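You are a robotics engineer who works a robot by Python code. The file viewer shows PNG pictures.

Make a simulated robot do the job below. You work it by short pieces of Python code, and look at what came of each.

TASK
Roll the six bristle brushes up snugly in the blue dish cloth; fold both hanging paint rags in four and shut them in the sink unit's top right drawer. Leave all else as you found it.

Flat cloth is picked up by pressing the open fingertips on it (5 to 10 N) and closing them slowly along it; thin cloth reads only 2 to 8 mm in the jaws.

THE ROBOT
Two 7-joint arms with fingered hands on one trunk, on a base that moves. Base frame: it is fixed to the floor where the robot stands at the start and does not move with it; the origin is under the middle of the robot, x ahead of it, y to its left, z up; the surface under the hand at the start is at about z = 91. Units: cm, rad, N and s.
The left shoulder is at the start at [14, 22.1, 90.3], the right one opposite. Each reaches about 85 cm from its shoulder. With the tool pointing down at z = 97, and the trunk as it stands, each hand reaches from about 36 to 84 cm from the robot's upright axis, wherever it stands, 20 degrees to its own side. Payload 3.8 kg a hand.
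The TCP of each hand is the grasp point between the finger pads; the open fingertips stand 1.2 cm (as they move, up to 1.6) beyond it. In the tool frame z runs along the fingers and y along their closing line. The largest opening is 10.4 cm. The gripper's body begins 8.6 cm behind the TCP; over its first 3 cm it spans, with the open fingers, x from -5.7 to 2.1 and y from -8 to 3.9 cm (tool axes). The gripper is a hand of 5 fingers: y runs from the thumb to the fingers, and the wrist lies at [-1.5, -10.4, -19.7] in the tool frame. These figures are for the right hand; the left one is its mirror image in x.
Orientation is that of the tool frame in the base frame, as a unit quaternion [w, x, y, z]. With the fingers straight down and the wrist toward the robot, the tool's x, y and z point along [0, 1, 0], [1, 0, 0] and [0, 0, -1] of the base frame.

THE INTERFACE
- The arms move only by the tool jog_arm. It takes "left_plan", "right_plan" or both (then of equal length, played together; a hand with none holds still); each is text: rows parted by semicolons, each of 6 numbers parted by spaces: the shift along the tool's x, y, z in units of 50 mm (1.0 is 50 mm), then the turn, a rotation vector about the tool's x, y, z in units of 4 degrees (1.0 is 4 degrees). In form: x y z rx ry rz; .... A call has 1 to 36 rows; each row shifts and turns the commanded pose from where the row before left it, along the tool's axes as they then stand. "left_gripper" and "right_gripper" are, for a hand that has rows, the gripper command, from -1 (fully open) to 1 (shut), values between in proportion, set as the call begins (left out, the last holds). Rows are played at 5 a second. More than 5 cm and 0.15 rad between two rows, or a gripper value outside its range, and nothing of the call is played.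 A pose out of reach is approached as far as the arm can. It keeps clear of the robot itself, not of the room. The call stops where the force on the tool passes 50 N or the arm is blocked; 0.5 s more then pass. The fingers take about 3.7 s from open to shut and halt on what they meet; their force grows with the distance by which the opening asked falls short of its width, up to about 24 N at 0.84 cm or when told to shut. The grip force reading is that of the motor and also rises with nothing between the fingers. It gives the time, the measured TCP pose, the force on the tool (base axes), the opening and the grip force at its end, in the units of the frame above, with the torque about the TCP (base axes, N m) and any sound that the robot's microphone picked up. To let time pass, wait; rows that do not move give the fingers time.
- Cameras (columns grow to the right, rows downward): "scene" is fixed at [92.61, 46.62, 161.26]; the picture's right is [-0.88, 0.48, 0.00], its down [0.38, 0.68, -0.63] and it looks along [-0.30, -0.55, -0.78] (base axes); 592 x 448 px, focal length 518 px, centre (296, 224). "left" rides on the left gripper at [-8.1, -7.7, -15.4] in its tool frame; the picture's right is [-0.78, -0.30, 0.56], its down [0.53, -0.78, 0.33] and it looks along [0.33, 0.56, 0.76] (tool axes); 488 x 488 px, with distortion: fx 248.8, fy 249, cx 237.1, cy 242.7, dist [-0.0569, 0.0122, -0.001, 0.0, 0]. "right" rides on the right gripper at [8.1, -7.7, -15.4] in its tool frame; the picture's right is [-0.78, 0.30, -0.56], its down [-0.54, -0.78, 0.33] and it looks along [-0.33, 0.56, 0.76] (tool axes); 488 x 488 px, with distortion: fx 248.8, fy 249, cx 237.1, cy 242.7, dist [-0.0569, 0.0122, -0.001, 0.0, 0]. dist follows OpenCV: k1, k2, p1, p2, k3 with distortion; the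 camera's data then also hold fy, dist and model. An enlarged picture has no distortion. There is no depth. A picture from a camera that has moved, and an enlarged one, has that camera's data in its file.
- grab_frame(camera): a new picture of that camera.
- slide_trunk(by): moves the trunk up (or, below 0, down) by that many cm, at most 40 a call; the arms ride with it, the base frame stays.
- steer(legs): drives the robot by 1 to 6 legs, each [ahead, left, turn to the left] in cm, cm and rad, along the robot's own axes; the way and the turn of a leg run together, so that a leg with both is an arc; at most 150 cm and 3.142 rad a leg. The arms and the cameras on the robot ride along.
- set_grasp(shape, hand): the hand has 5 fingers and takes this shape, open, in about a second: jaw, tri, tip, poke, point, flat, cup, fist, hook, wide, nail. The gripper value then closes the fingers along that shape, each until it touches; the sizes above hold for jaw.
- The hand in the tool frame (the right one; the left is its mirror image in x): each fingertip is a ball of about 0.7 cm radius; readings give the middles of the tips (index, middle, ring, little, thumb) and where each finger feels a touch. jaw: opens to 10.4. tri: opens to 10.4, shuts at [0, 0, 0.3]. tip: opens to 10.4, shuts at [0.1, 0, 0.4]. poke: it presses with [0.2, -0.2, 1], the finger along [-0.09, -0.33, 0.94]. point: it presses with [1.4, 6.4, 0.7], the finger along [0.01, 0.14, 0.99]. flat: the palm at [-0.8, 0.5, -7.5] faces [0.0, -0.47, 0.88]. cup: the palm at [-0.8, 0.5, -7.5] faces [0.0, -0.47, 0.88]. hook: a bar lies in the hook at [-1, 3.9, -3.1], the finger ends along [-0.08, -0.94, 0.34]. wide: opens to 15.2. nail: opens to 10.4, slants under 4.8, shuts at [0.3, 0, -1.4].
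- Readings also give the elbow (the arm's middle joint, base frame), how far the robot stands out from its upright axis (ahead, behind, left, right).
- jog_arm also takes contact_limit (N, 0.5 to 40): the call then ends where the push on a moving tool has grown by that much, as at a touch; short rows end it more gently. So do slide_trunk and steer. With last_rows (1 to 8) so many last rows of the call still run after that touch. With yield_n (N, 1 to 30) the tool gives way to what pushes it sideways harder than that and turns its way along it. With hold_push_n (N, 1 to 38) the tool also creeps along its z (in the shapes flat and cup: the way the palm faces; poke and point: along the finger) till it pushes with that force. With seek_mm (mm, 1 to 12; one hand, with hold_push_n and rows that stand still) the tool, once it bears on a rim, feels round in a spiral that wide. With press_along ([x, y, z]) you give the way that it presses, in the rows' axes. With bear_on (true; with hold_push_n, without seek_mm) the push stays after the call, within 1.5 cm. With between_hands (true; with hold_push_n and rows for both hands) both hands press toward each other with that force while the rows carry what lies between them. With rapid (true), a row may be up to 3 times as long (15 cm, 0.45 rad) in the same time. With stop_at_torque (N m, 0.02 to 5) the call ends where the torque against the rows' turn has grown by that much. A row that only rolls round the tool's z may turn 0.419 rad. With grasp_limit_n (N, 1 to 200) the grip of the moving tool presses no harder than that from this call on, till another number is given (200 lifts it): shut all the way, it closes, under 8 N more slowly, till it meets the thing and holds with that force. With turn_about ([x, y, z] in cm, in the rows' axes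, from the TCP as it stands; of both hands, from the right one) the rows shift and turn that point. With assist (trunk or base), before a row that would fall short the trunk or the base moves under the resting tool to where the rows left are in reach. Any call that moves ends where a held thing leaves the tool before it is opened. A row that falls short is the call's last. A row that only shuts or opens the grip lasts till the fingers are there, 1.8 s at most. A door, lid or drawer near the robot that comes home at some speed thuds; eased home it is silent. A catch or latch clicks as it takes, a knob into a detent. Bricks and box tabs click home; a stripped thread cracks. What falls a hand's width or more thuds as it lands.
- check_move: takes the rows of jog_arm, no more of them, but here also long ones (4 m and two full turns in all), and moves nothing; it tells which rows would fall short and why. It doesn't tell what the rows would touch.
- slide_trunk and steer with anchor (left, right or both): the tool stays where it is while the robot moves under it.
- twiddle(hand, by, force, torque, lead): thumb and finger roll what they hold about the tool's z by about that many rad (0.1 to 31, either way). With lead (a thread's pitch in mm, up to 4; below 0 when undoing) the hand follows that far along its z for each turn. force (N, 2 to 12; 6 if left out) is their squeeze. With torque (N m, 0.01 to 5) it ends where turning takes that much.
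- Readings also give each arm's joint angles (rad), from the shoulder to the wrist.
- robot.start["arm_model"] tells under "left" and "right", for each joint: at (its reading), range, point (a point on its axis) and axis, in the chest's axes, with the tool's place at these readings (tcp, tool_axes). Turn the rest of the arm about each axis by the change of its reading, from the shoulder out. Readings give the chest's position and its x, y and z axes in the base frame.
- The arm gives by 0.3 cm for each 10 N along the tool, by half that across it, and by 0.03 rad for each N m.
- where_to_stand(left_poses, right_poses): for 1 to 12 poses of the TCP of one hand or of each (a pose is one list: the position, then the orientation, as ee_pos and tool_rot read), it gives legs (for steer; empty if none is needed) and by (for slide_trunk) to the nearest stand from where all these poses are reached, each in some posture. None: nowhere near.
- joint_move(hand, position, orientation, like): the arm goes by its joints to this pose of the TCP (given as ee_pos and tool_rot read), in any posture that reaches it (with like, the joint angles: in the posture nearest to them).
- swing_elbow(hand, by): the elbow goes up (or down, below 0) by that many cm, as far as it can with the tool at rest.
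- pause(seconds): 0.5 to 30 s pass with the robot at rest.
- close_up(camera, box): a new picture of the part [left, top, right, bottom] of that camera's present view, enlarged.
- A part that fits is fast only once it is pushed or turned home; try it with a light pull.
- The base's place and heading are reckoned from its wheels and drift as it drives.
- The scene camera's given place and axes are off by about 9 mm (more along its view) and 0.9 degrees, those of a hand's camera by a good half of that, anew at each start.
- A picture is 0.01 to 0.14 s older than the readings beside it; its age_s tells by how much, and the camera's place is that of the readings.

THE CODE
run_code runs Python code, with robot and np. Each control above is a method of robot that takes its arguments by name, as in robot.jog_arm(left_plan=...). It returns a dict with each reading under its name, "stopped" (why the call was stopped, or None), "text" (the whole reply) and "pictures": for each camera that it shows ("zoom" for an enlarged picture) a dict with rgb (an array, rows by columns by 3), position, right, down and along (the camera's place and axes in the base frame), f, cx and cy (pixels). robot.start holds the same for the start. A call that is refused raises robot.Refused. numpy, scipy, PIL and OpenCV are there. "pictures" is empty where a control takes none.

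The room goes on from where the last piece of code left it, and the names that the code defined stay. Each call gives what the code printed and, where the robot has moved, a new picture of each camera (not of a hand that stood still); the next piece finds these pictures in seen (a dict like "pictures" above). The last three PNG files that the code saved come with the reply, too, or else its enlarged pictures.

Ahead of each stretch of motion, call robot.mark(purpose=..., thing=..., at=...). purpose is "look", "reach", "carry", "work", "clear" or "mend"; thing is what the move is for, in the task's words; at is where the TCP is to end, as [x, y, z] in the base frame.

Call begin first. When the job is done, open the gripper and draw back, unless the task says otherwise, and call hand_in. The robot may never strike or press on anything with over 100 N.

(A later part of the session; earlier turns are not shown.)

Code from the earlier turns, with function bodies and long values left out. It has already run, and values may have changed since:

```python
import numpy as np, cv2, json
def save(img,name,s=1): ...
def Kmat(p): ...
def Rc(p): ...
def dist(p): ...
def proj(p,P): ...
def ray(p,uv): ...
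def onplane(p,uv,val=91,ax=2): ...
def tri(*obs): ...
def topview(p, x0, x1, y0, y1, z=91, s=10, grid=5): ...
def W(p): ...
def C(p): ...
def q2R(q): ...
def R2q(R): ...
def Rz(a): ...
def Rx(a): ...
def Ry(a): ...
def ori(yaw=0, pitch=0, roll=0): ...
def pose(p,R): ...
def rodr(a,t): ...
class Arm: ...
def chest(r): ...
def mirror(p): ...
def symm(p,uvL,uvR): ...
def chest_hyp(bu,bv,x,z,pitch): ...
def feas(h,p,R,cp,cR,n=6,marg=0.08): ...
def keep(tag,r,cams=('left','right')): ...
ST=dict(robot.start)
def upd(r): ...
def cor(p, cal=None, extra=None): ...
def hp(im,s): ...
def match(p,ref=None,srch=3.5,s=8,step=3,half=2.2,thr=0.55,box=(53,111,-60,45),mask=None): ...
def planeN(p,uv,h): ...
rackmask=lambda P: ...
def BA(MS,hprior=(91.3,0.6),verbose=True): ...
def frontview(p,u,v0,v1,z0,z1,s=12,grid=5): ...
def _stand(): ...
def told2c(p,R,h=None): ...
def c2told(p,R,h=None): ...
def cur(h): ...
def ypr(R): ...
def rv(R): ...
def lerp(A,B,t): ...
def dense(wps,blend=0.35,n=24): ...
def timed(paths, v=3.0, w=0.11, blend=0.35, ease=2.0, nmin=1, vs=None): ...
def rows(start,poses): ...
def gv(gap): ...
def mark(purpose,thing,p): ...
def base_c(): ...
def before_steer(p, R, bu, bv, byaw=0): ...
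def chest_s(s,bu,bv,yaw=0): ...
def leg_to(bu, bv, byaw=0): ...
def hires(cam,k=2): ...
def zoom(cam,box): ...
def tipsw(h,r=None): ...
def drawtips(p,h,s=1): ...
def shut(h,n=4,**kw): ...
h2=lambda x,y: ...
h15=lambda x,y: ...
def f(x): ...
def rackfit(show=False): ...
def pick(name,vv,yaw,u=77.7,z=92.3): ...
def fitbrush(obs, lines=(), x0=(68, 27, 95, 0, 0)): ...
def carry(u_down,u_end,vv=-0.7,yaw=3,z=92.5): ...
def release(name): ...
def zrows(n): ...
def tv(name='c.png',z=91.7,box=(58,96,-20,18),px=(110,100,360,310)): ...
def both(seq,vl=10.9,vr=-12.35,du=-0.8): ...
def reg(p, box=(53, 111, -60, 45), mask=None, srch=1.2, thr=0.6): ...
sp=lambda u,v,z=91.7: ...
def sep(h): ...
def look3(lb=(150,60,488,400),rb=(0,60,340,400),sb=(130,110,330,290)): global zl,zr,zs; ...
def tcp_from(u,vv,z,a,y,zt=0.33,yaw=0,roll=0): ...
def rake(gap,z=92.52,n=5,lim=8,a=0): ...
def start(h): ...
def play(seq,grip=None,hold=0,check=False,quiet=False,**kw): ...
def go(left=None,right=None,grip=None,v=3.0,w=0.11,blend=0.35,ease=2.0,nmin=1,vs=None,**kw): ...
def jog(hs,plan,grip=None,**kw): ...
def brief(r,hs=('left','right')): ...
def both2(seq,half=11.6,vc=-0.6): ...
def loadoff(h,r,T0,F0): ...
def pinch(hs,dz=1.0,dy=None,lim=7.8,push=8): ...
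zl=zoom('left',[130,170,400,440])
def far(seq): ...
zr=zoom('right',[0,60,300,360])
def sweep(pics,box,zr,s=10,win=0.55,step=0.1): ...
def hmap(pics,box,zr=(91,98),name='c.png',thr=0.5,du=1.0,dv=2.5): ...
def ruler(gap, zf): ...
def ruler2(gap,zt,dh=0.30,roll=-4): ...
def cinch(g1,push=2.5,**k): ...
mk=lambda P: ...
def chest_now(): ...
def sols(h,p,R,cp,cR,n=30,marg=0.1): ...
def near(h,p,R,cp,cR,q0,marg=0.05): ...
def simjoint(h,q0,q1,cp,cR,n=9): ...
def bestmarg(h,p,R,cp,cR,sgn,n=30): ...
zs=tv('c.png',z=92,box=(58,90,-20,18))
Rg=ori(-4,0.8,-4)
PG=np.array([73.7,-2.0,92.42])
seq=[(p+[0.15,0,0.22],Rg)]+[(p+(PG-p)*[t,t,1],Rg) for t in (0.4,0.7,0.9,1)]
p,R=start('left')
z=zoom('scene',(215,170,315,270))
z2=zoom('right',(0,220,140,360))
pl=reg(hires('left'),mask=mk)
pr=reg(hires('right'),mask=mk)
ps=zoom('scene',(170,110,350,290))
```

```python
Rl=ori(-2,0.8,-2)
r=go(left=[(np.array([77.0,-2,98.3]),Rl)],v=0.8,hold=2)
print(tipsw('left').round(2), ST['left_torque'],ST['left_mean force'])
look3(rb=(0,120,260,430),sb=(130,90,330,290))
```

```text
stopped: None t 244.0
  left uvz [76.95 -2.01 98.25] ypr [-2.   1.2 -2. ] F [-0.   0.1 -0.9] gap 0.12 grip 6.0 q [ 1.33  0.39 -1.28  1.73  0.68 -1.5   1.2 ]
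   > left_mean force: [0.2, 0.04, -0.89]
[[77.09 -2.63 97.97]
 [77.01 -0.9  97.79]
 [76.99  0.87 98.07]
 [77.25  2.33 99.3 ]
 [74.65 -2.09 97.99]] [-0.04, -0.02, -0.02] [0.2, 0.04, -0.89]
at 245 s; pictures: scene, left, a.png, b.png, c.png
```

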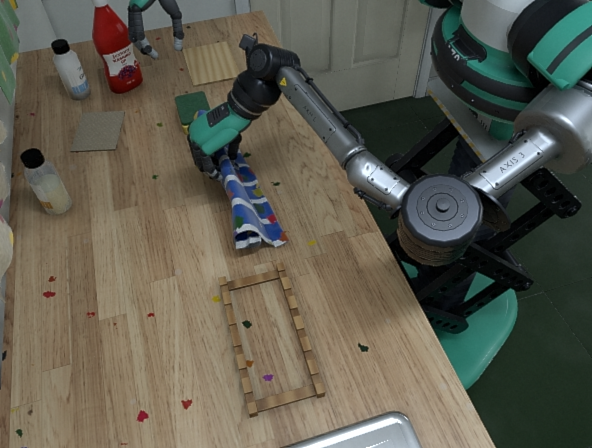

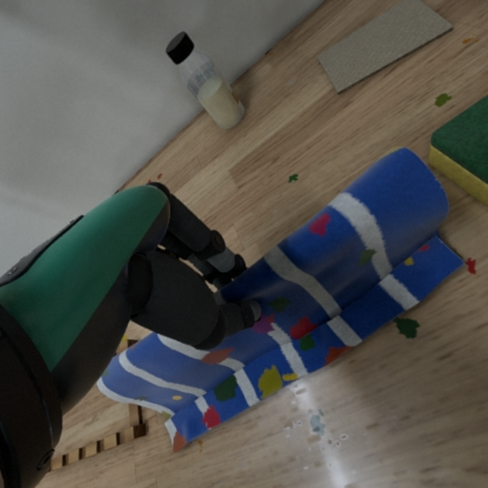

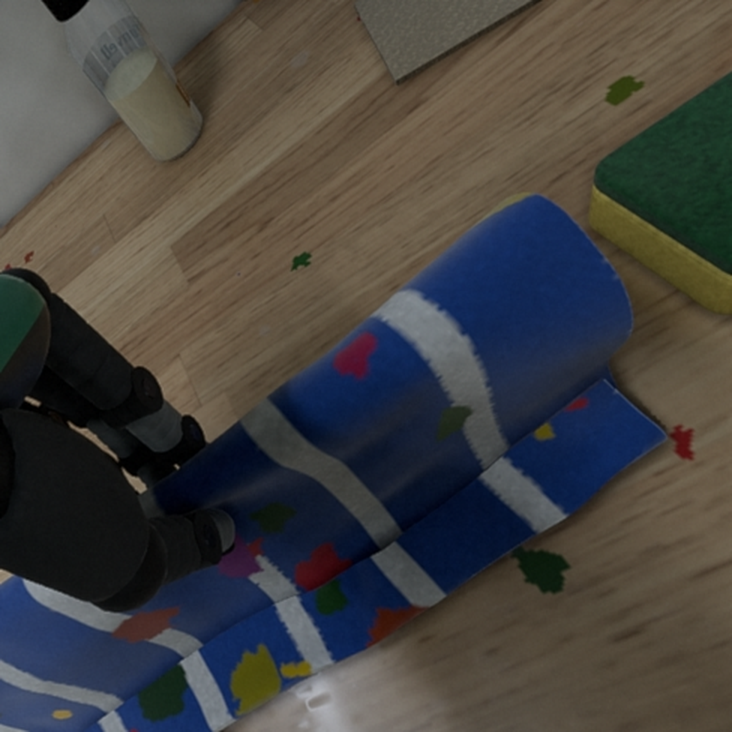

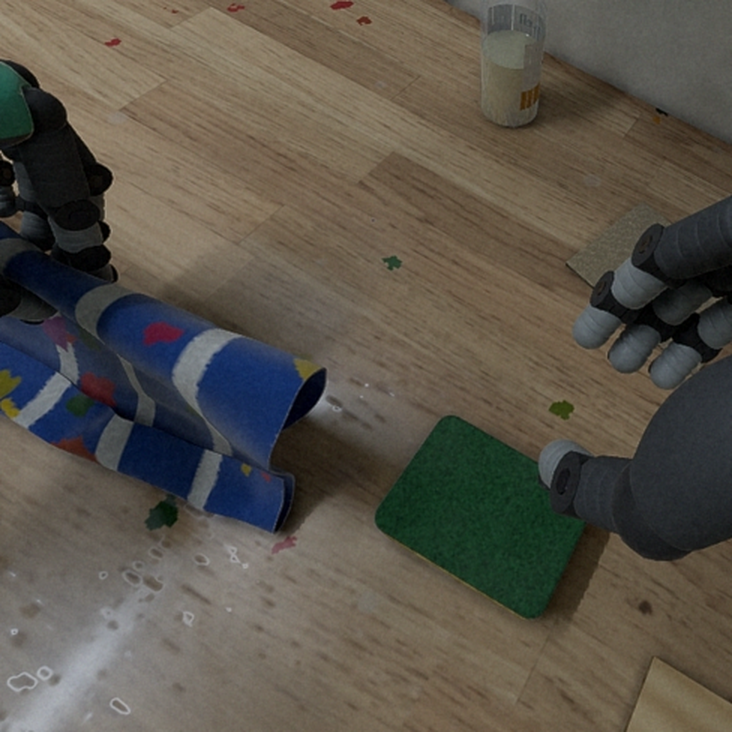

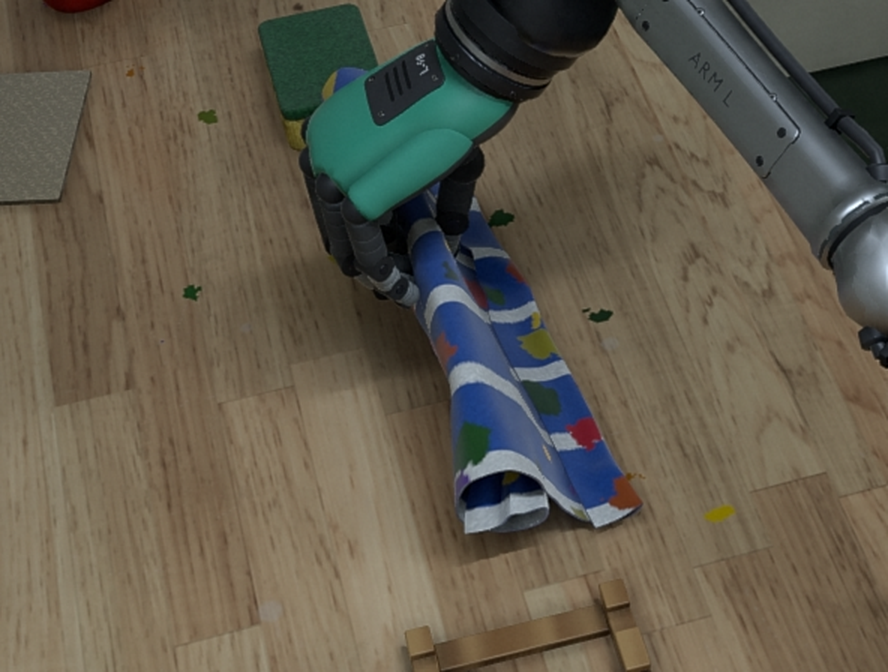

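```python
pl=hires('left'); pr=hires('right'); ps=zoom('scene',(170,90,350,290))
Zm,Q=hmap([ps,pl,pr],(66,82,-18,16),zr=(91,104),name='c.png',du=0.7)
z=zoom('scene',(215,170,295,265)); save(z['rgb'],'a.png',1.8)
save(frontview(cor(pl),75.5,-20,18,90,104,20,2),'b.png')
```

```text
at 251 s; pictures: c.png, a.png, b.png
```

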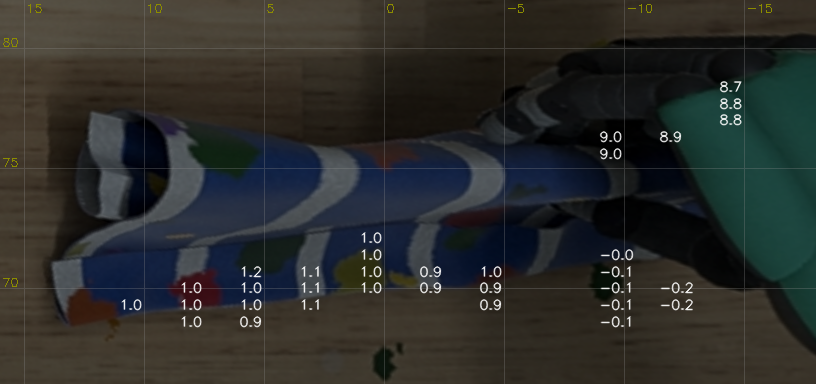

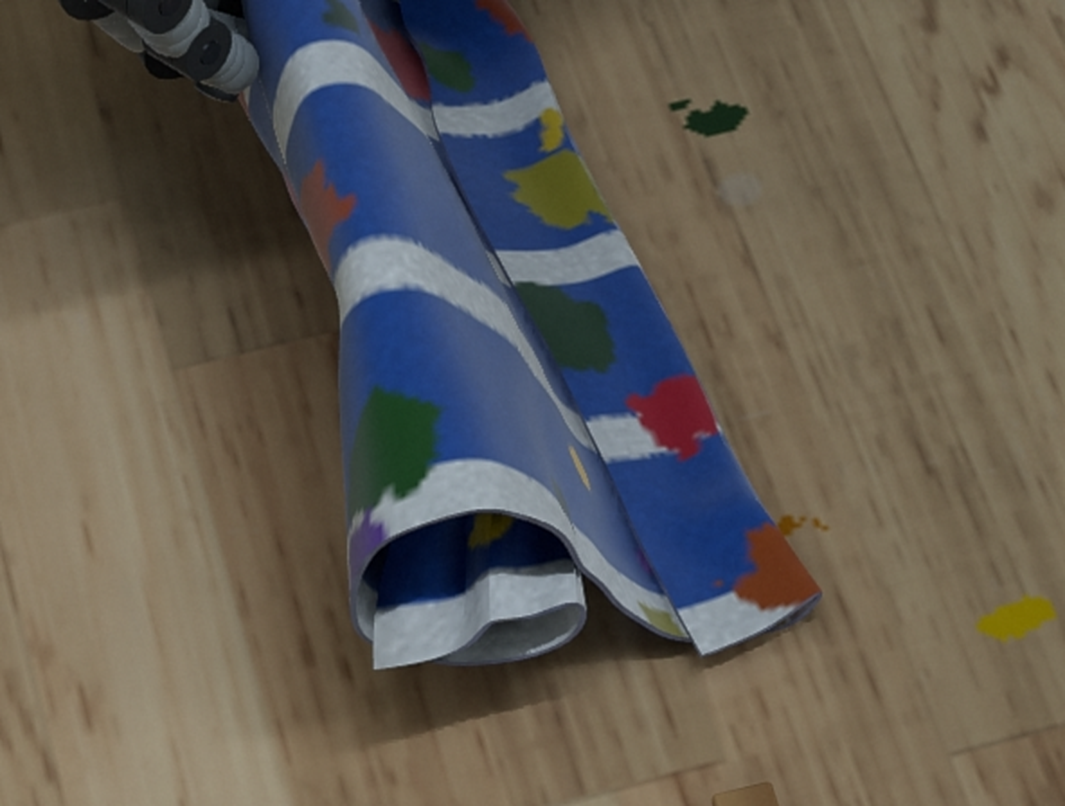

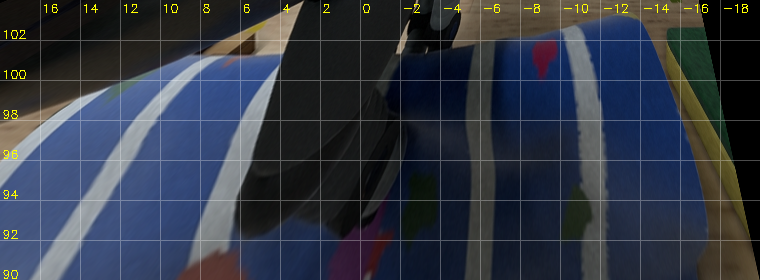

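```python
Rl=ori(0,0,1)
wp=[(np.array([81.5,-2,104.2]),ori(-1,0.5,0)),(np.array([87.5,-2,106.2]),Rl)]
go(left=wp,check=True)
r=go(left=wp,v=1.2,blend=0.45,ease=3,hold=2)
print(tipsw('left')[[0,1,4]].round(2), ST['left_torque'],ST['left_mean force'])
look3(lb=(60,100,488,488),rb=(0,60,300,400),sb=(100,60,300,280))
```

```text
check 7 rows: every row is in reach
stopped: None t 257.0
  left uvz [ 87.42  -2.02 106.25] ypr [-0.1  0.7  0.6] F [ 0.2 -0.1 -1.1] gap 0.12 grip 5.0 q [ 1.54  0.15 -1.2   1.16  0.78 -1.45  0.91]
   > left_mean force: [0.09, -0.15, -1.03]
[[ 87.57  -2.62 105.95]
 [ 87.44  -0.89 105.84]
 [ 85.12  -2.16 106.  ]] [-0.02, 0.01, -0.01] [0.09, -0.15, -1.03]
at 258 s; pictures: scene, left, a.png, b.png, c.png
```

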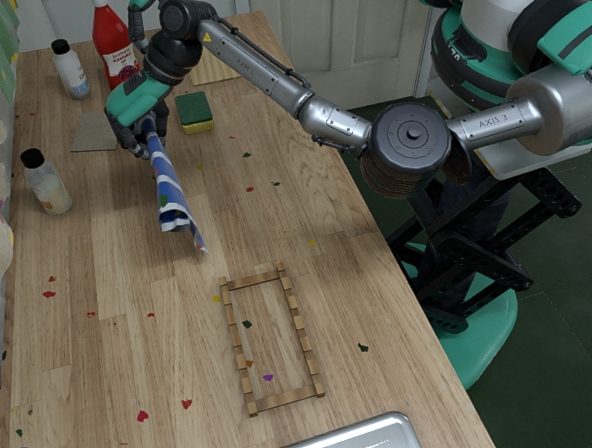

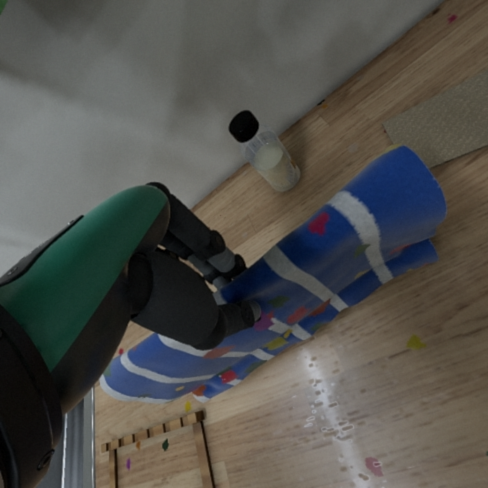

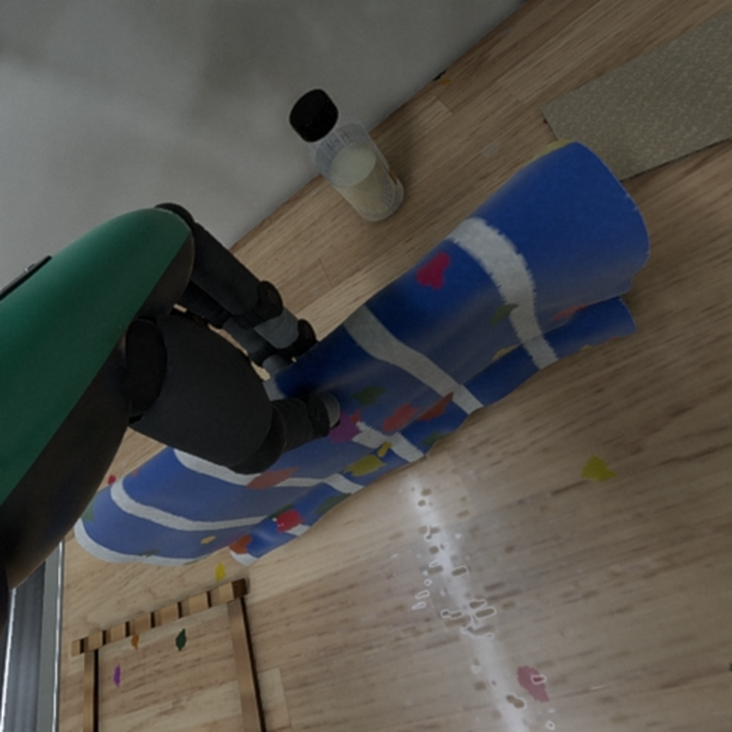

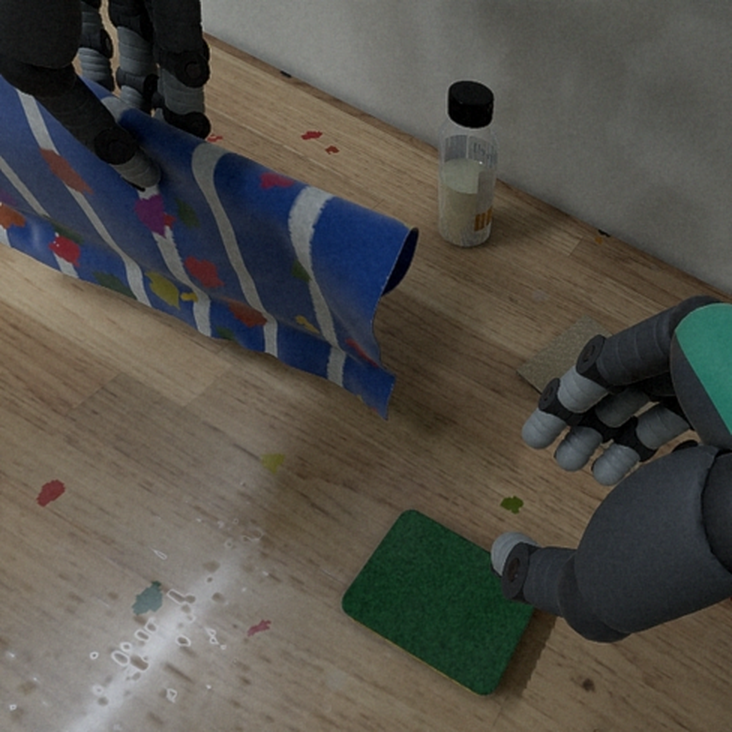

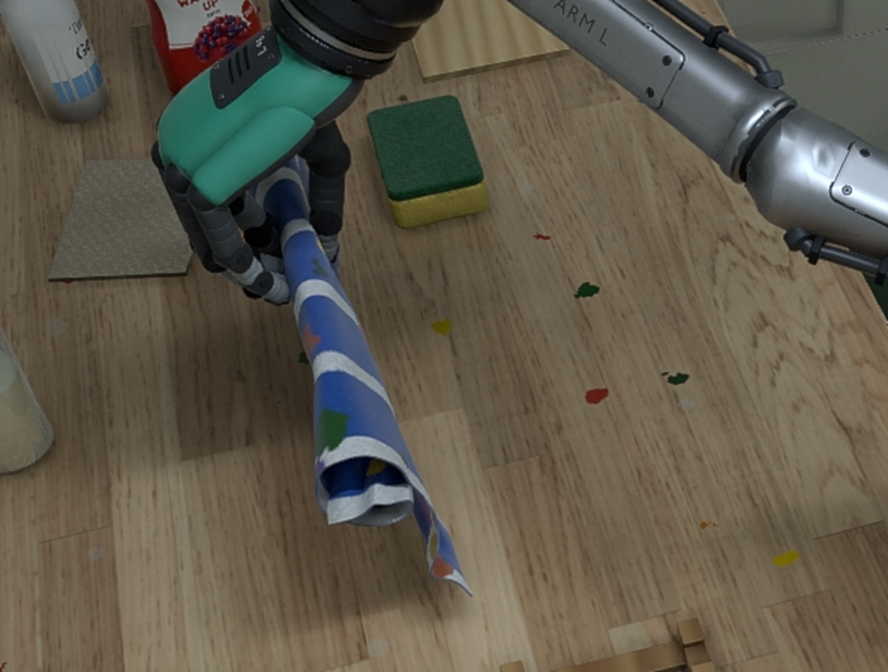

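```python
cl,cr_,cs=cor(zl),cor(zr),cor(zs)
print(tri((cl,h15(634,333)),(cr_,h15(388,418))))
print(tri((cl,h15(249,565)),(cs,h15(471,596))))
print('tube R top',tri((cl,h15(578,142)),(cr_,h15(416,230))))
print('mid edge',tri((cl,h15(420,461)),(cr_,h15(205,335))))
```

```text
(array([ 84.81, -15.47,  94.42]), array([0.08, 0.08]))
(array([81.91, 13.82, 94.59]), array([0.07, 0.07]))
tube R top (array([ 88.5 , -15.55, 107.38]), array([0.1, 0.1]))
mid edge (array([83.66, -1.41, 93.74]), array([0.14, 0.14]))
at 258 s; pictures: none, as the robot has not moved
```

```python
mark('carry','bristle brushes in the blue dish cloth',(77,-2,93.9))
Y=-3.5
wp=[(np.array([93.6,-2,105.4]),ori(Y,2,0)),(np.array([90.5,-2,103.4]),ori(Y,0,0)),(np.array([85,-2,100.2]),ori(Y,-5,-1)),(np.array([80,-2,96.8]),ori(Y,-12,-2)),(np.array([77.0,-2,94.3]),ori(Y,-18,-3))]
go(left=wp+[(np.array([78.8,-2,93.0]),ori(Y,-35,-3))],check=True)
r=go(left=wp,v=1.15,blend=0.4,ease=2.5,hold=2)
print(tipsw('left')[[0,1,2,4]].round(2))
look3(lb=(60,100,488,488),rb=(0,120,260,430),sb=(130,110,330,290))
```

```text
check 13 rows: every row is in reach
stopped: None t 263.5
  left uvz [76.96 -1.94 94.26] ypr [ -3.5 -17.7  -3. ] F [ 0.4 -0.1 -0.6] gap 0.12 grip 6.0 q [ 1.31  0.28 -1.22  1.42  0.95 -1.52  0.97]
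   > left_mean force: [0.57, -0.08, -0.54]
[[76.97 -2.56 93.96]
 [76.91 -0.83 93.8 ]
 [77.05  0.94 94.05]
 [74.7  -1.92 94.76]]
at 264 s; pictures: scene, left, a.png, b.png, c.png
```

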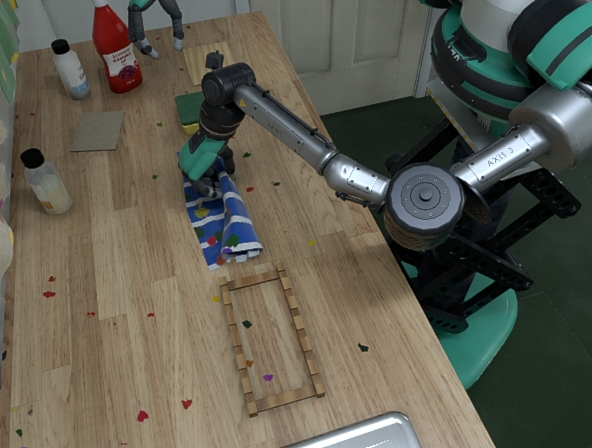

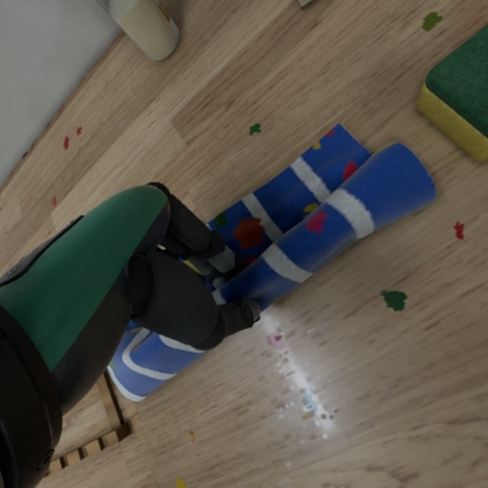

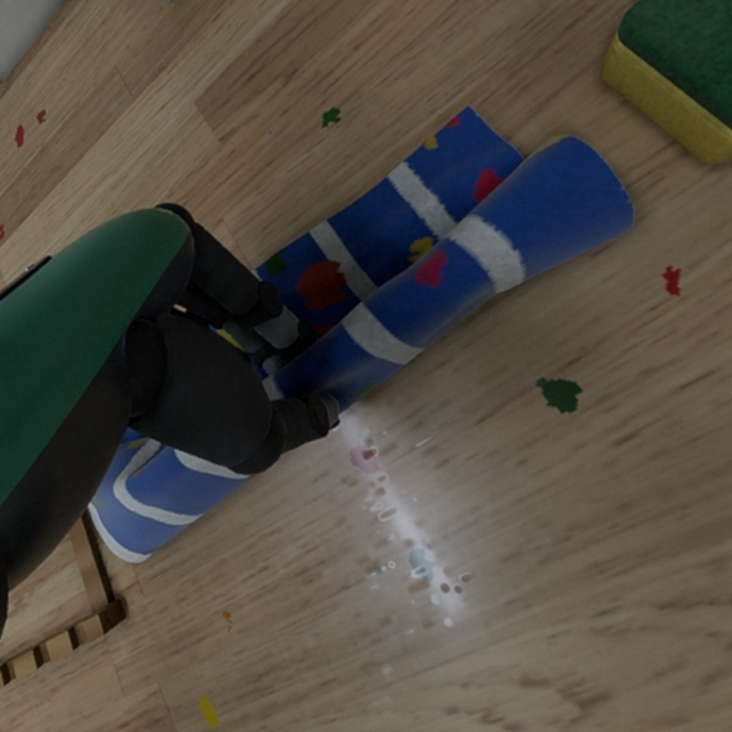

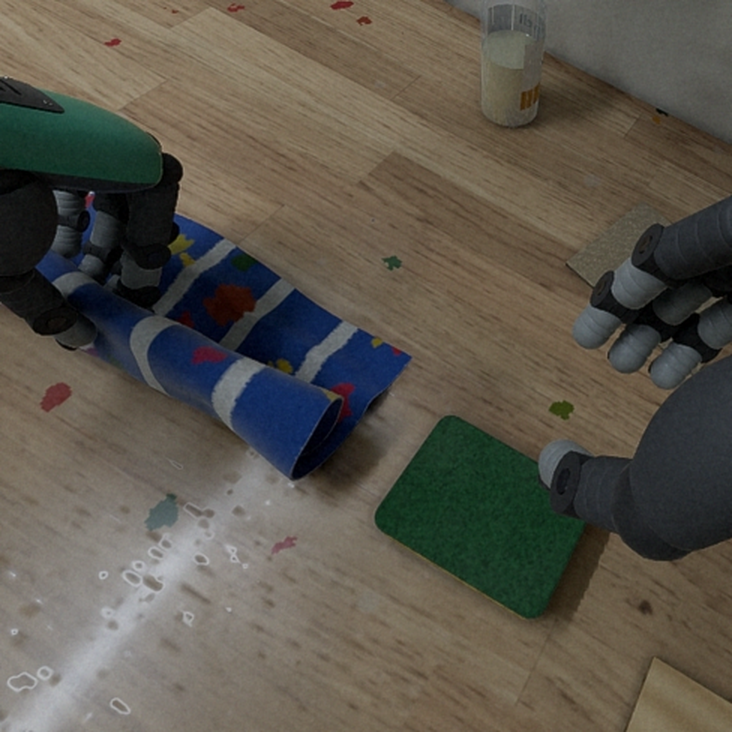

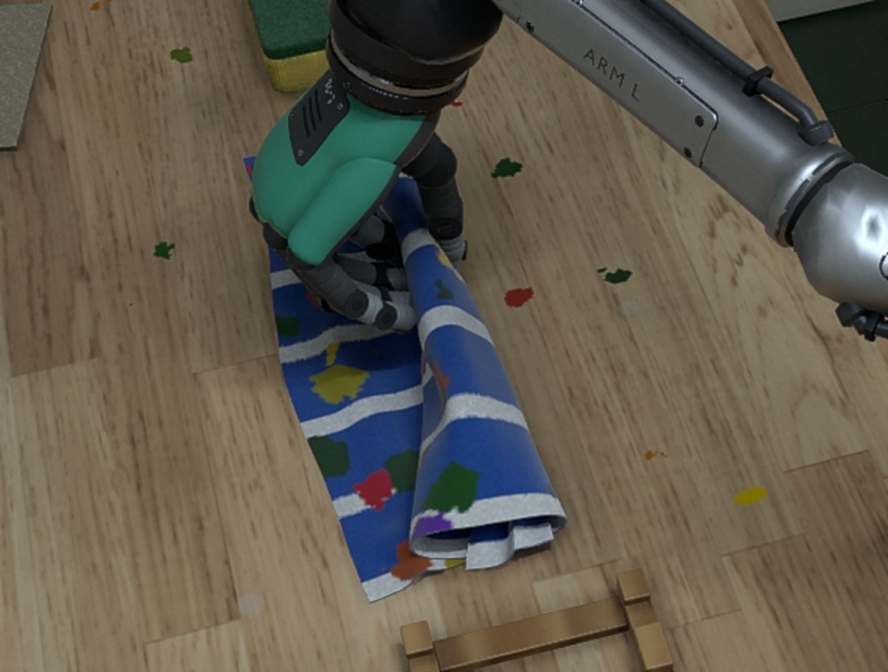

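```python
mark('work','blue dish cloth',(79.4,-2,93))
Y=-4.5
wp=[(np.array([77.5,-2,93.55]),ori(Y,-24,-4)),(np.array([79.4,-2.05,93.0]),ori(Y,-38,-4))]
go(left=wp,check=True)
r=go(left=wp,v=0.6,w=0.06,blend=0.4,ease=1.5,hold=1,contact_limit=4)
print(tipsw('left')[[0,1,2,4]].round(2))
look3(lb=(60,100,488,488),rb=(0,120,260,430),sb=(130,110,330,290))
```

```text
check 6 rows: every row is in reach
stopped: None t 266.7
  left uvz [79.36 -2.05 92.96] ypr [ -4.5 -37.3  -4. ] F [ 0.3  0.3 -0.5] gap 0.12 grip 5.8 q [ 1.42 -0.04 -1.2   0.66  1.19 -1.58  0.57]
[[79.24 -2.67 92.67]
 [79.2  -0.94 92.54]
 [79.48  0.82 92.73]
 [77.35 -1.79 94.09]]
at 268 s; pictures: scene, left, a.png, b.png, c.png
```

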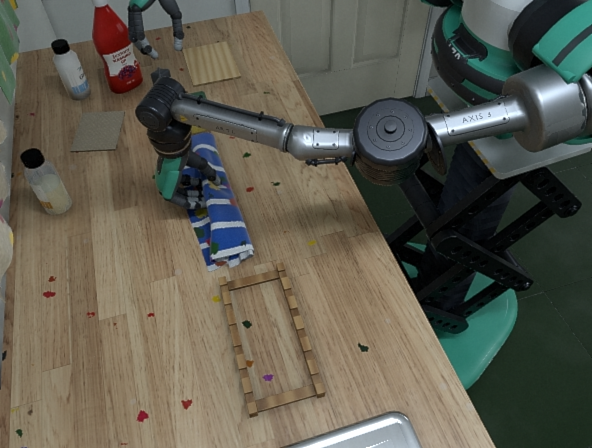

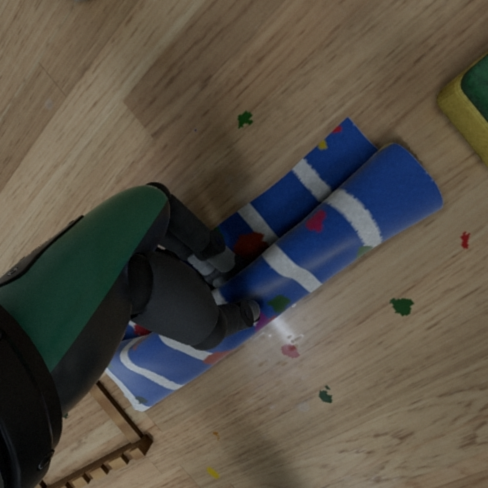

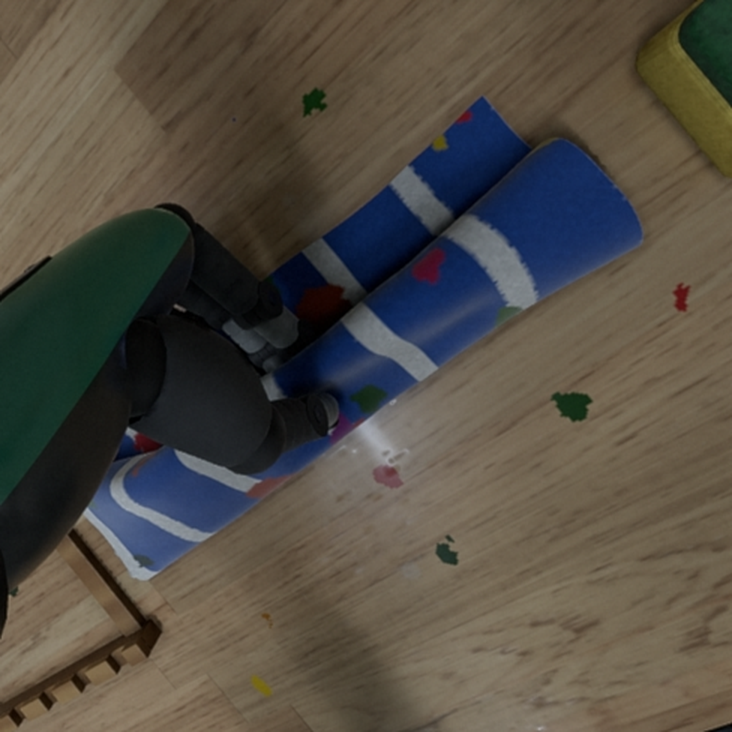

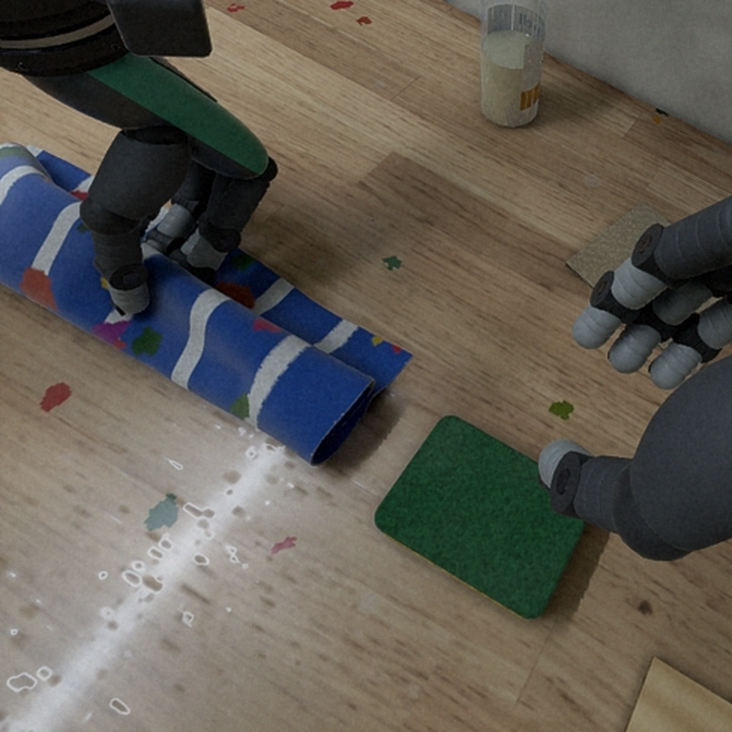

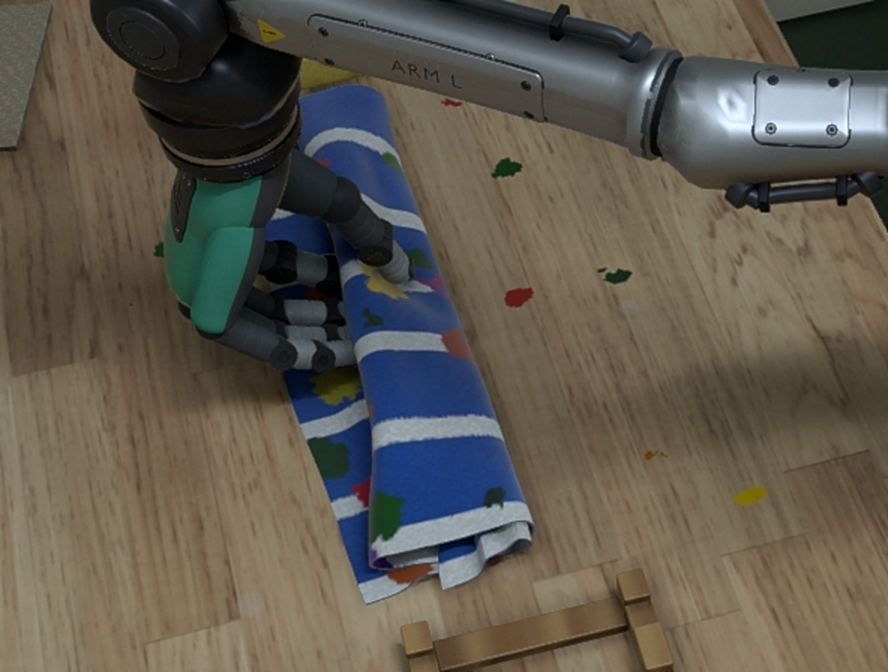

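```python
mark('clear','blue dish cloth',(78.5,-2,96.5))
p,R=start('left')
seq=[(p,R),(p+[0.05,0,0.05],ori(Y,-37,-4)),(p+[0.2,0,0.3],ori(Y,-35,-4)),(p+[0.4,0,0.6],ori(Y,-32,-4)),(p+[0.55,0,0.9],ori(Y,-29,-4)),(p+[0.6,0,1.25],ori(Y,-26,-4)),(p+[0.55,0,1.7],ori(Y,-22,-4)),
     (p+[0.35,0,2.3],ori(Y,-17,-4)),(p+[0.0,0,2.9],ori(Y,-12,-4)),(p+[-0.4,0,3.3],ori(Y,-7,-4)),(p+[-0.8,0,3.5],ori(Y,-2,-4)),(p+[-1.0,0,3.5],ori(Y,1,-4))]
r=play({'left':seq},grip={'left':7.5},hold=2,grasp_limit_n=12)
print(tipsw('left')[[0,1,2,4]].round(2))
look3(lb=(60,100,488,488),rb=(0,120,260,430),sb=(130,110,330,290))
```

```text
stopped: None t 272.4
  left uvz [78.36 -2.08 96.53] ypr [-4.6  1.3 -4. ] F [-0.2  0.1 -0.2] gap 7.42 grip 0.0 q [ 1.33  0.41 -1.31  1.68  0.7  -1.37  1.17]
   > left_mean force: [-0.39, 0.21, 0.14]
[[82.75 -3.06 96.28]
 [82.95 -1.45 96.16]
 [83.17  0.33 96.28]
 [73.83 -1.73 96.12]]
at 272 s; pictures: scene, left, a.png, b.png, c.png
```

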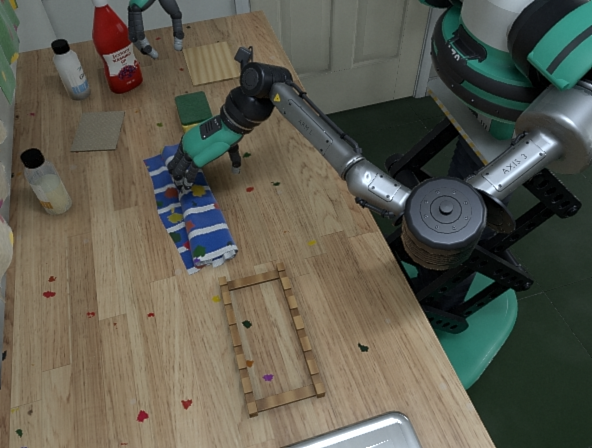

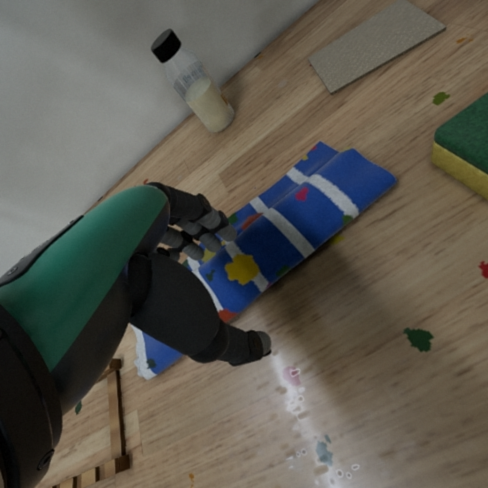

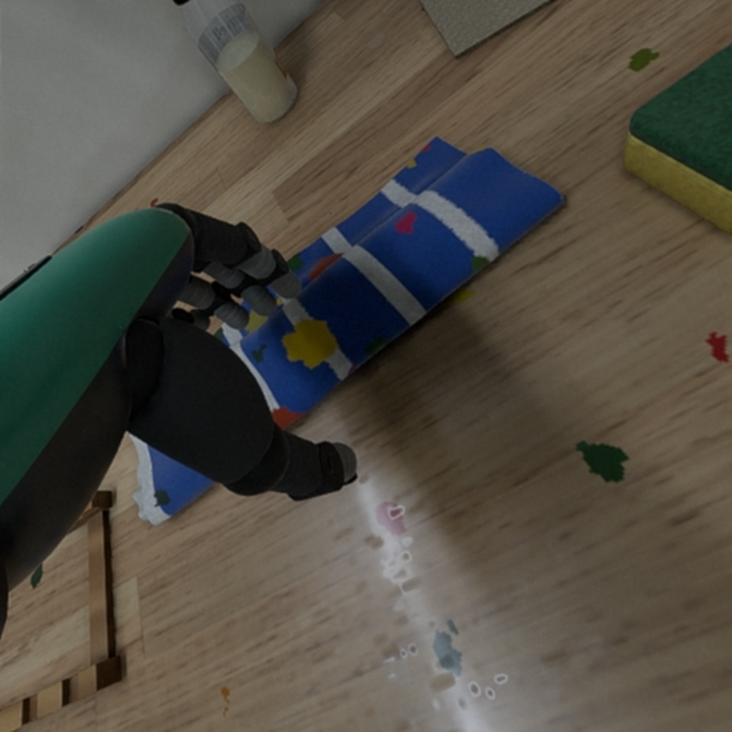

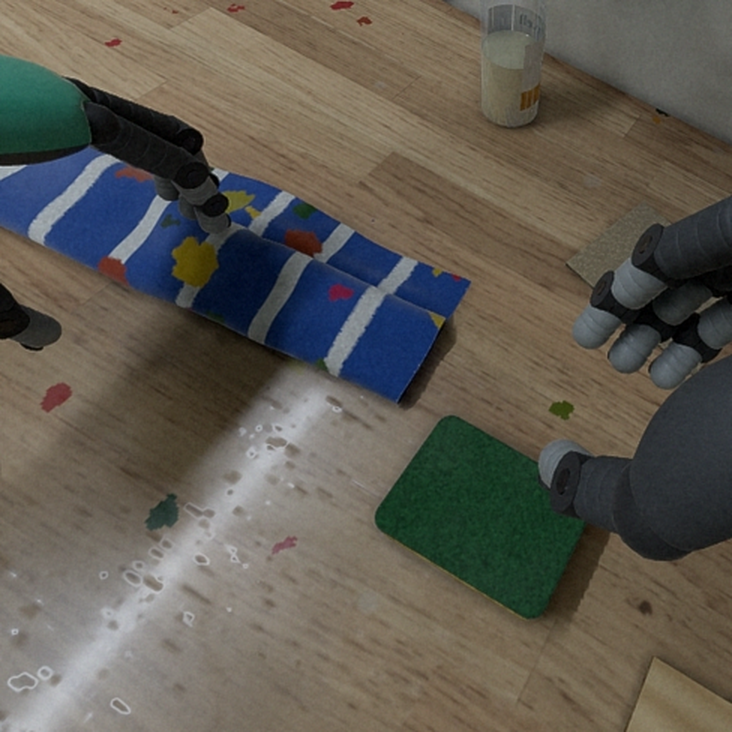

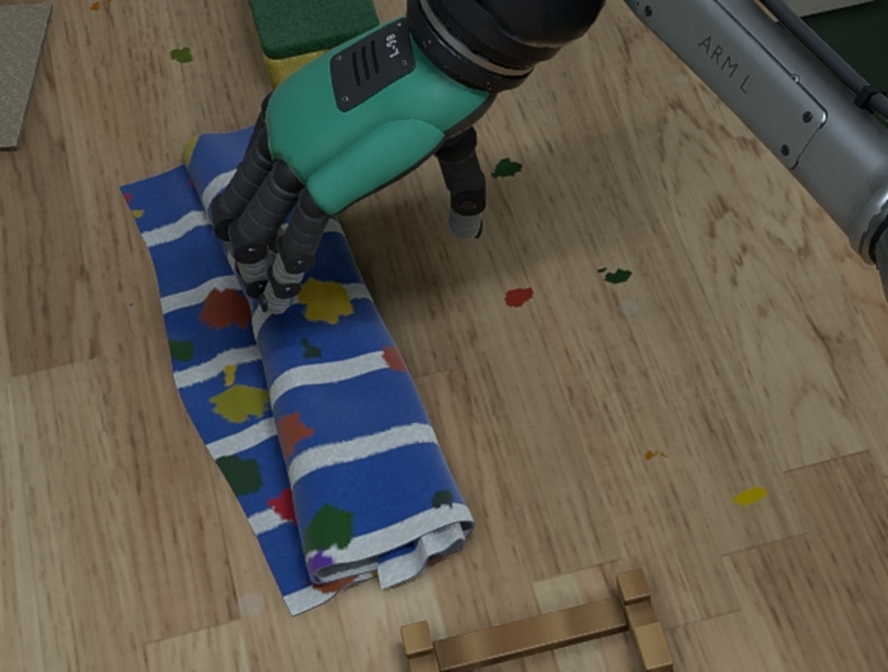

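```python
mk=lambda P:rackmask(P) or (75<P[0]<94 and -18.5<P[1]<18)
pl=reg(hires('left'),mask=mk); pr=reg(hires('right'),mask=mk); ps=zoom('scene',(130,110,310,290))
Zm,Q=hmap([ps,pl,pr],(74,94,-18,17),zr=(91,96),name='a.png',du=0.6)
zs=tv('c.png',z=91.5,box=(70,98,-20,20))
z=zoom('scene',(175,205,255,285)); save(z['rgb'],'b.png',1.6)
```

```text
left 35 med 0.016 shift [ 0.09  0.04 -0.03] [-0.11  0.12  0.09]
right 134 med 0.025 shift [ 0.21  0.34 -0.07] [-0.05  0.26 -0.1 ]
at 272 s; pictures: a.png, c.png, b.png
```

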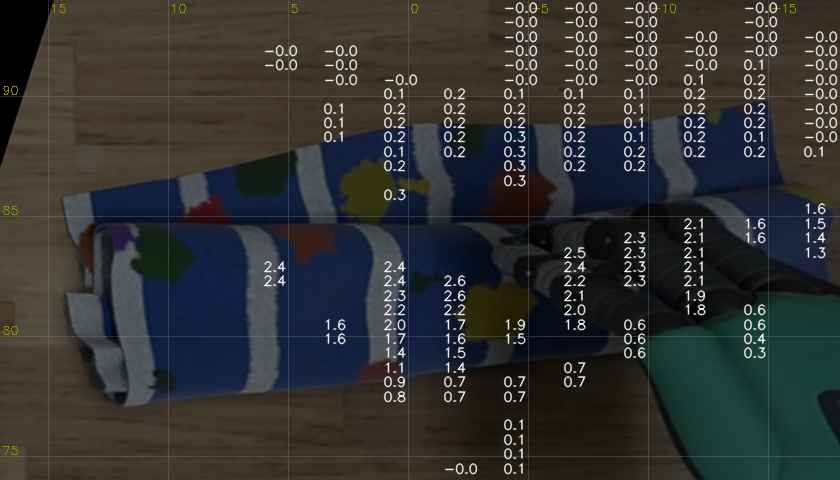

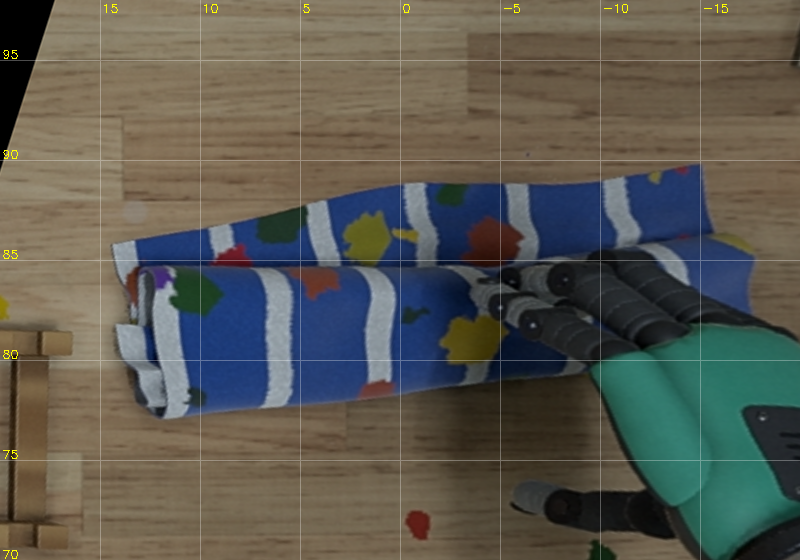

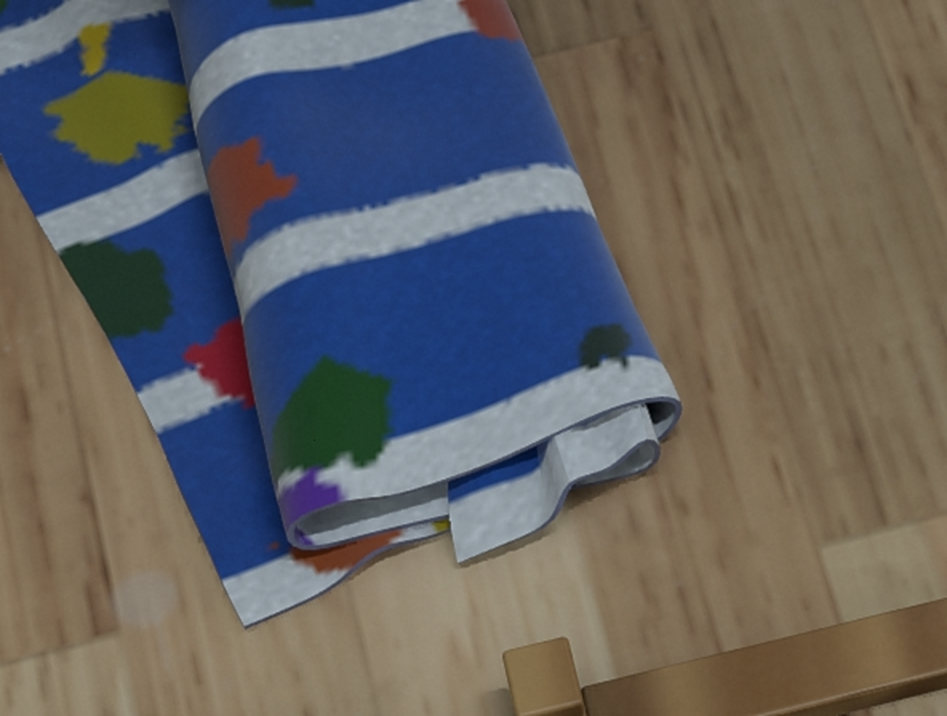

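```python
YC=5
def cpose(gap,uc,vc,zf,dh):
    span=gap+1.45; a=-np.degrees(np.arcsin(min(0.6,(dh-0.08)/span))); R=ori(YC,a,-4)
    mid=np.array([uc,vc,0]); p=mid-R@np.array([0,0,0.36]); p[2]=zf-(R@np.array([1.1,span/2,0.4]))[2]; return p,R
pc,Rc0=cpose(0.6,86.5,1.0,92.0,0.7); print(pc,ypr(Rc0))
mark('reach','blue dish cloth',pc)
p,R=start('left')
wp=[(pc+[-0.6,0,4.0],Rc0),(pc+[0.15,0,1.0],Rc0)]
go(left=wp,check=True)
r=go(left=wp,grip={'left':0.6},v=0.85,w=0.05,blend=0.4,hold=2)
print(tipsw('left').round(2))
look3(lb=(60,100,488,488),rb=(0,120,260,430),sb=(110,110,310,290))
```

```text
[86.60637755  1.03333455 92.76631572] [  5.  -17.6  -4. ]
check 7 rows: every row is in reach
stopped: None t 275.9
  left uvz [86.71  0.94 93.82] ypr [  4.8 -17.1  -4. ] F [-0.5 -0.  -0.2] gap 0.55 grip 0.2 q [ 1.42  0.12 -1.23  0.88  0.99 -1.36  0.82]
   > left_mean force: [-0.25, 0.16, -0.01]
[[87.59  0.39 93.23]
 [87.42  2.11 93.02]
 [87.43  3.8  93.4 ]
 [87.92  5.35 94.33]
 [85.55  0.81 93.89]]
at 276 s; pictures: scene, left, a.png, b.png, c.png
```

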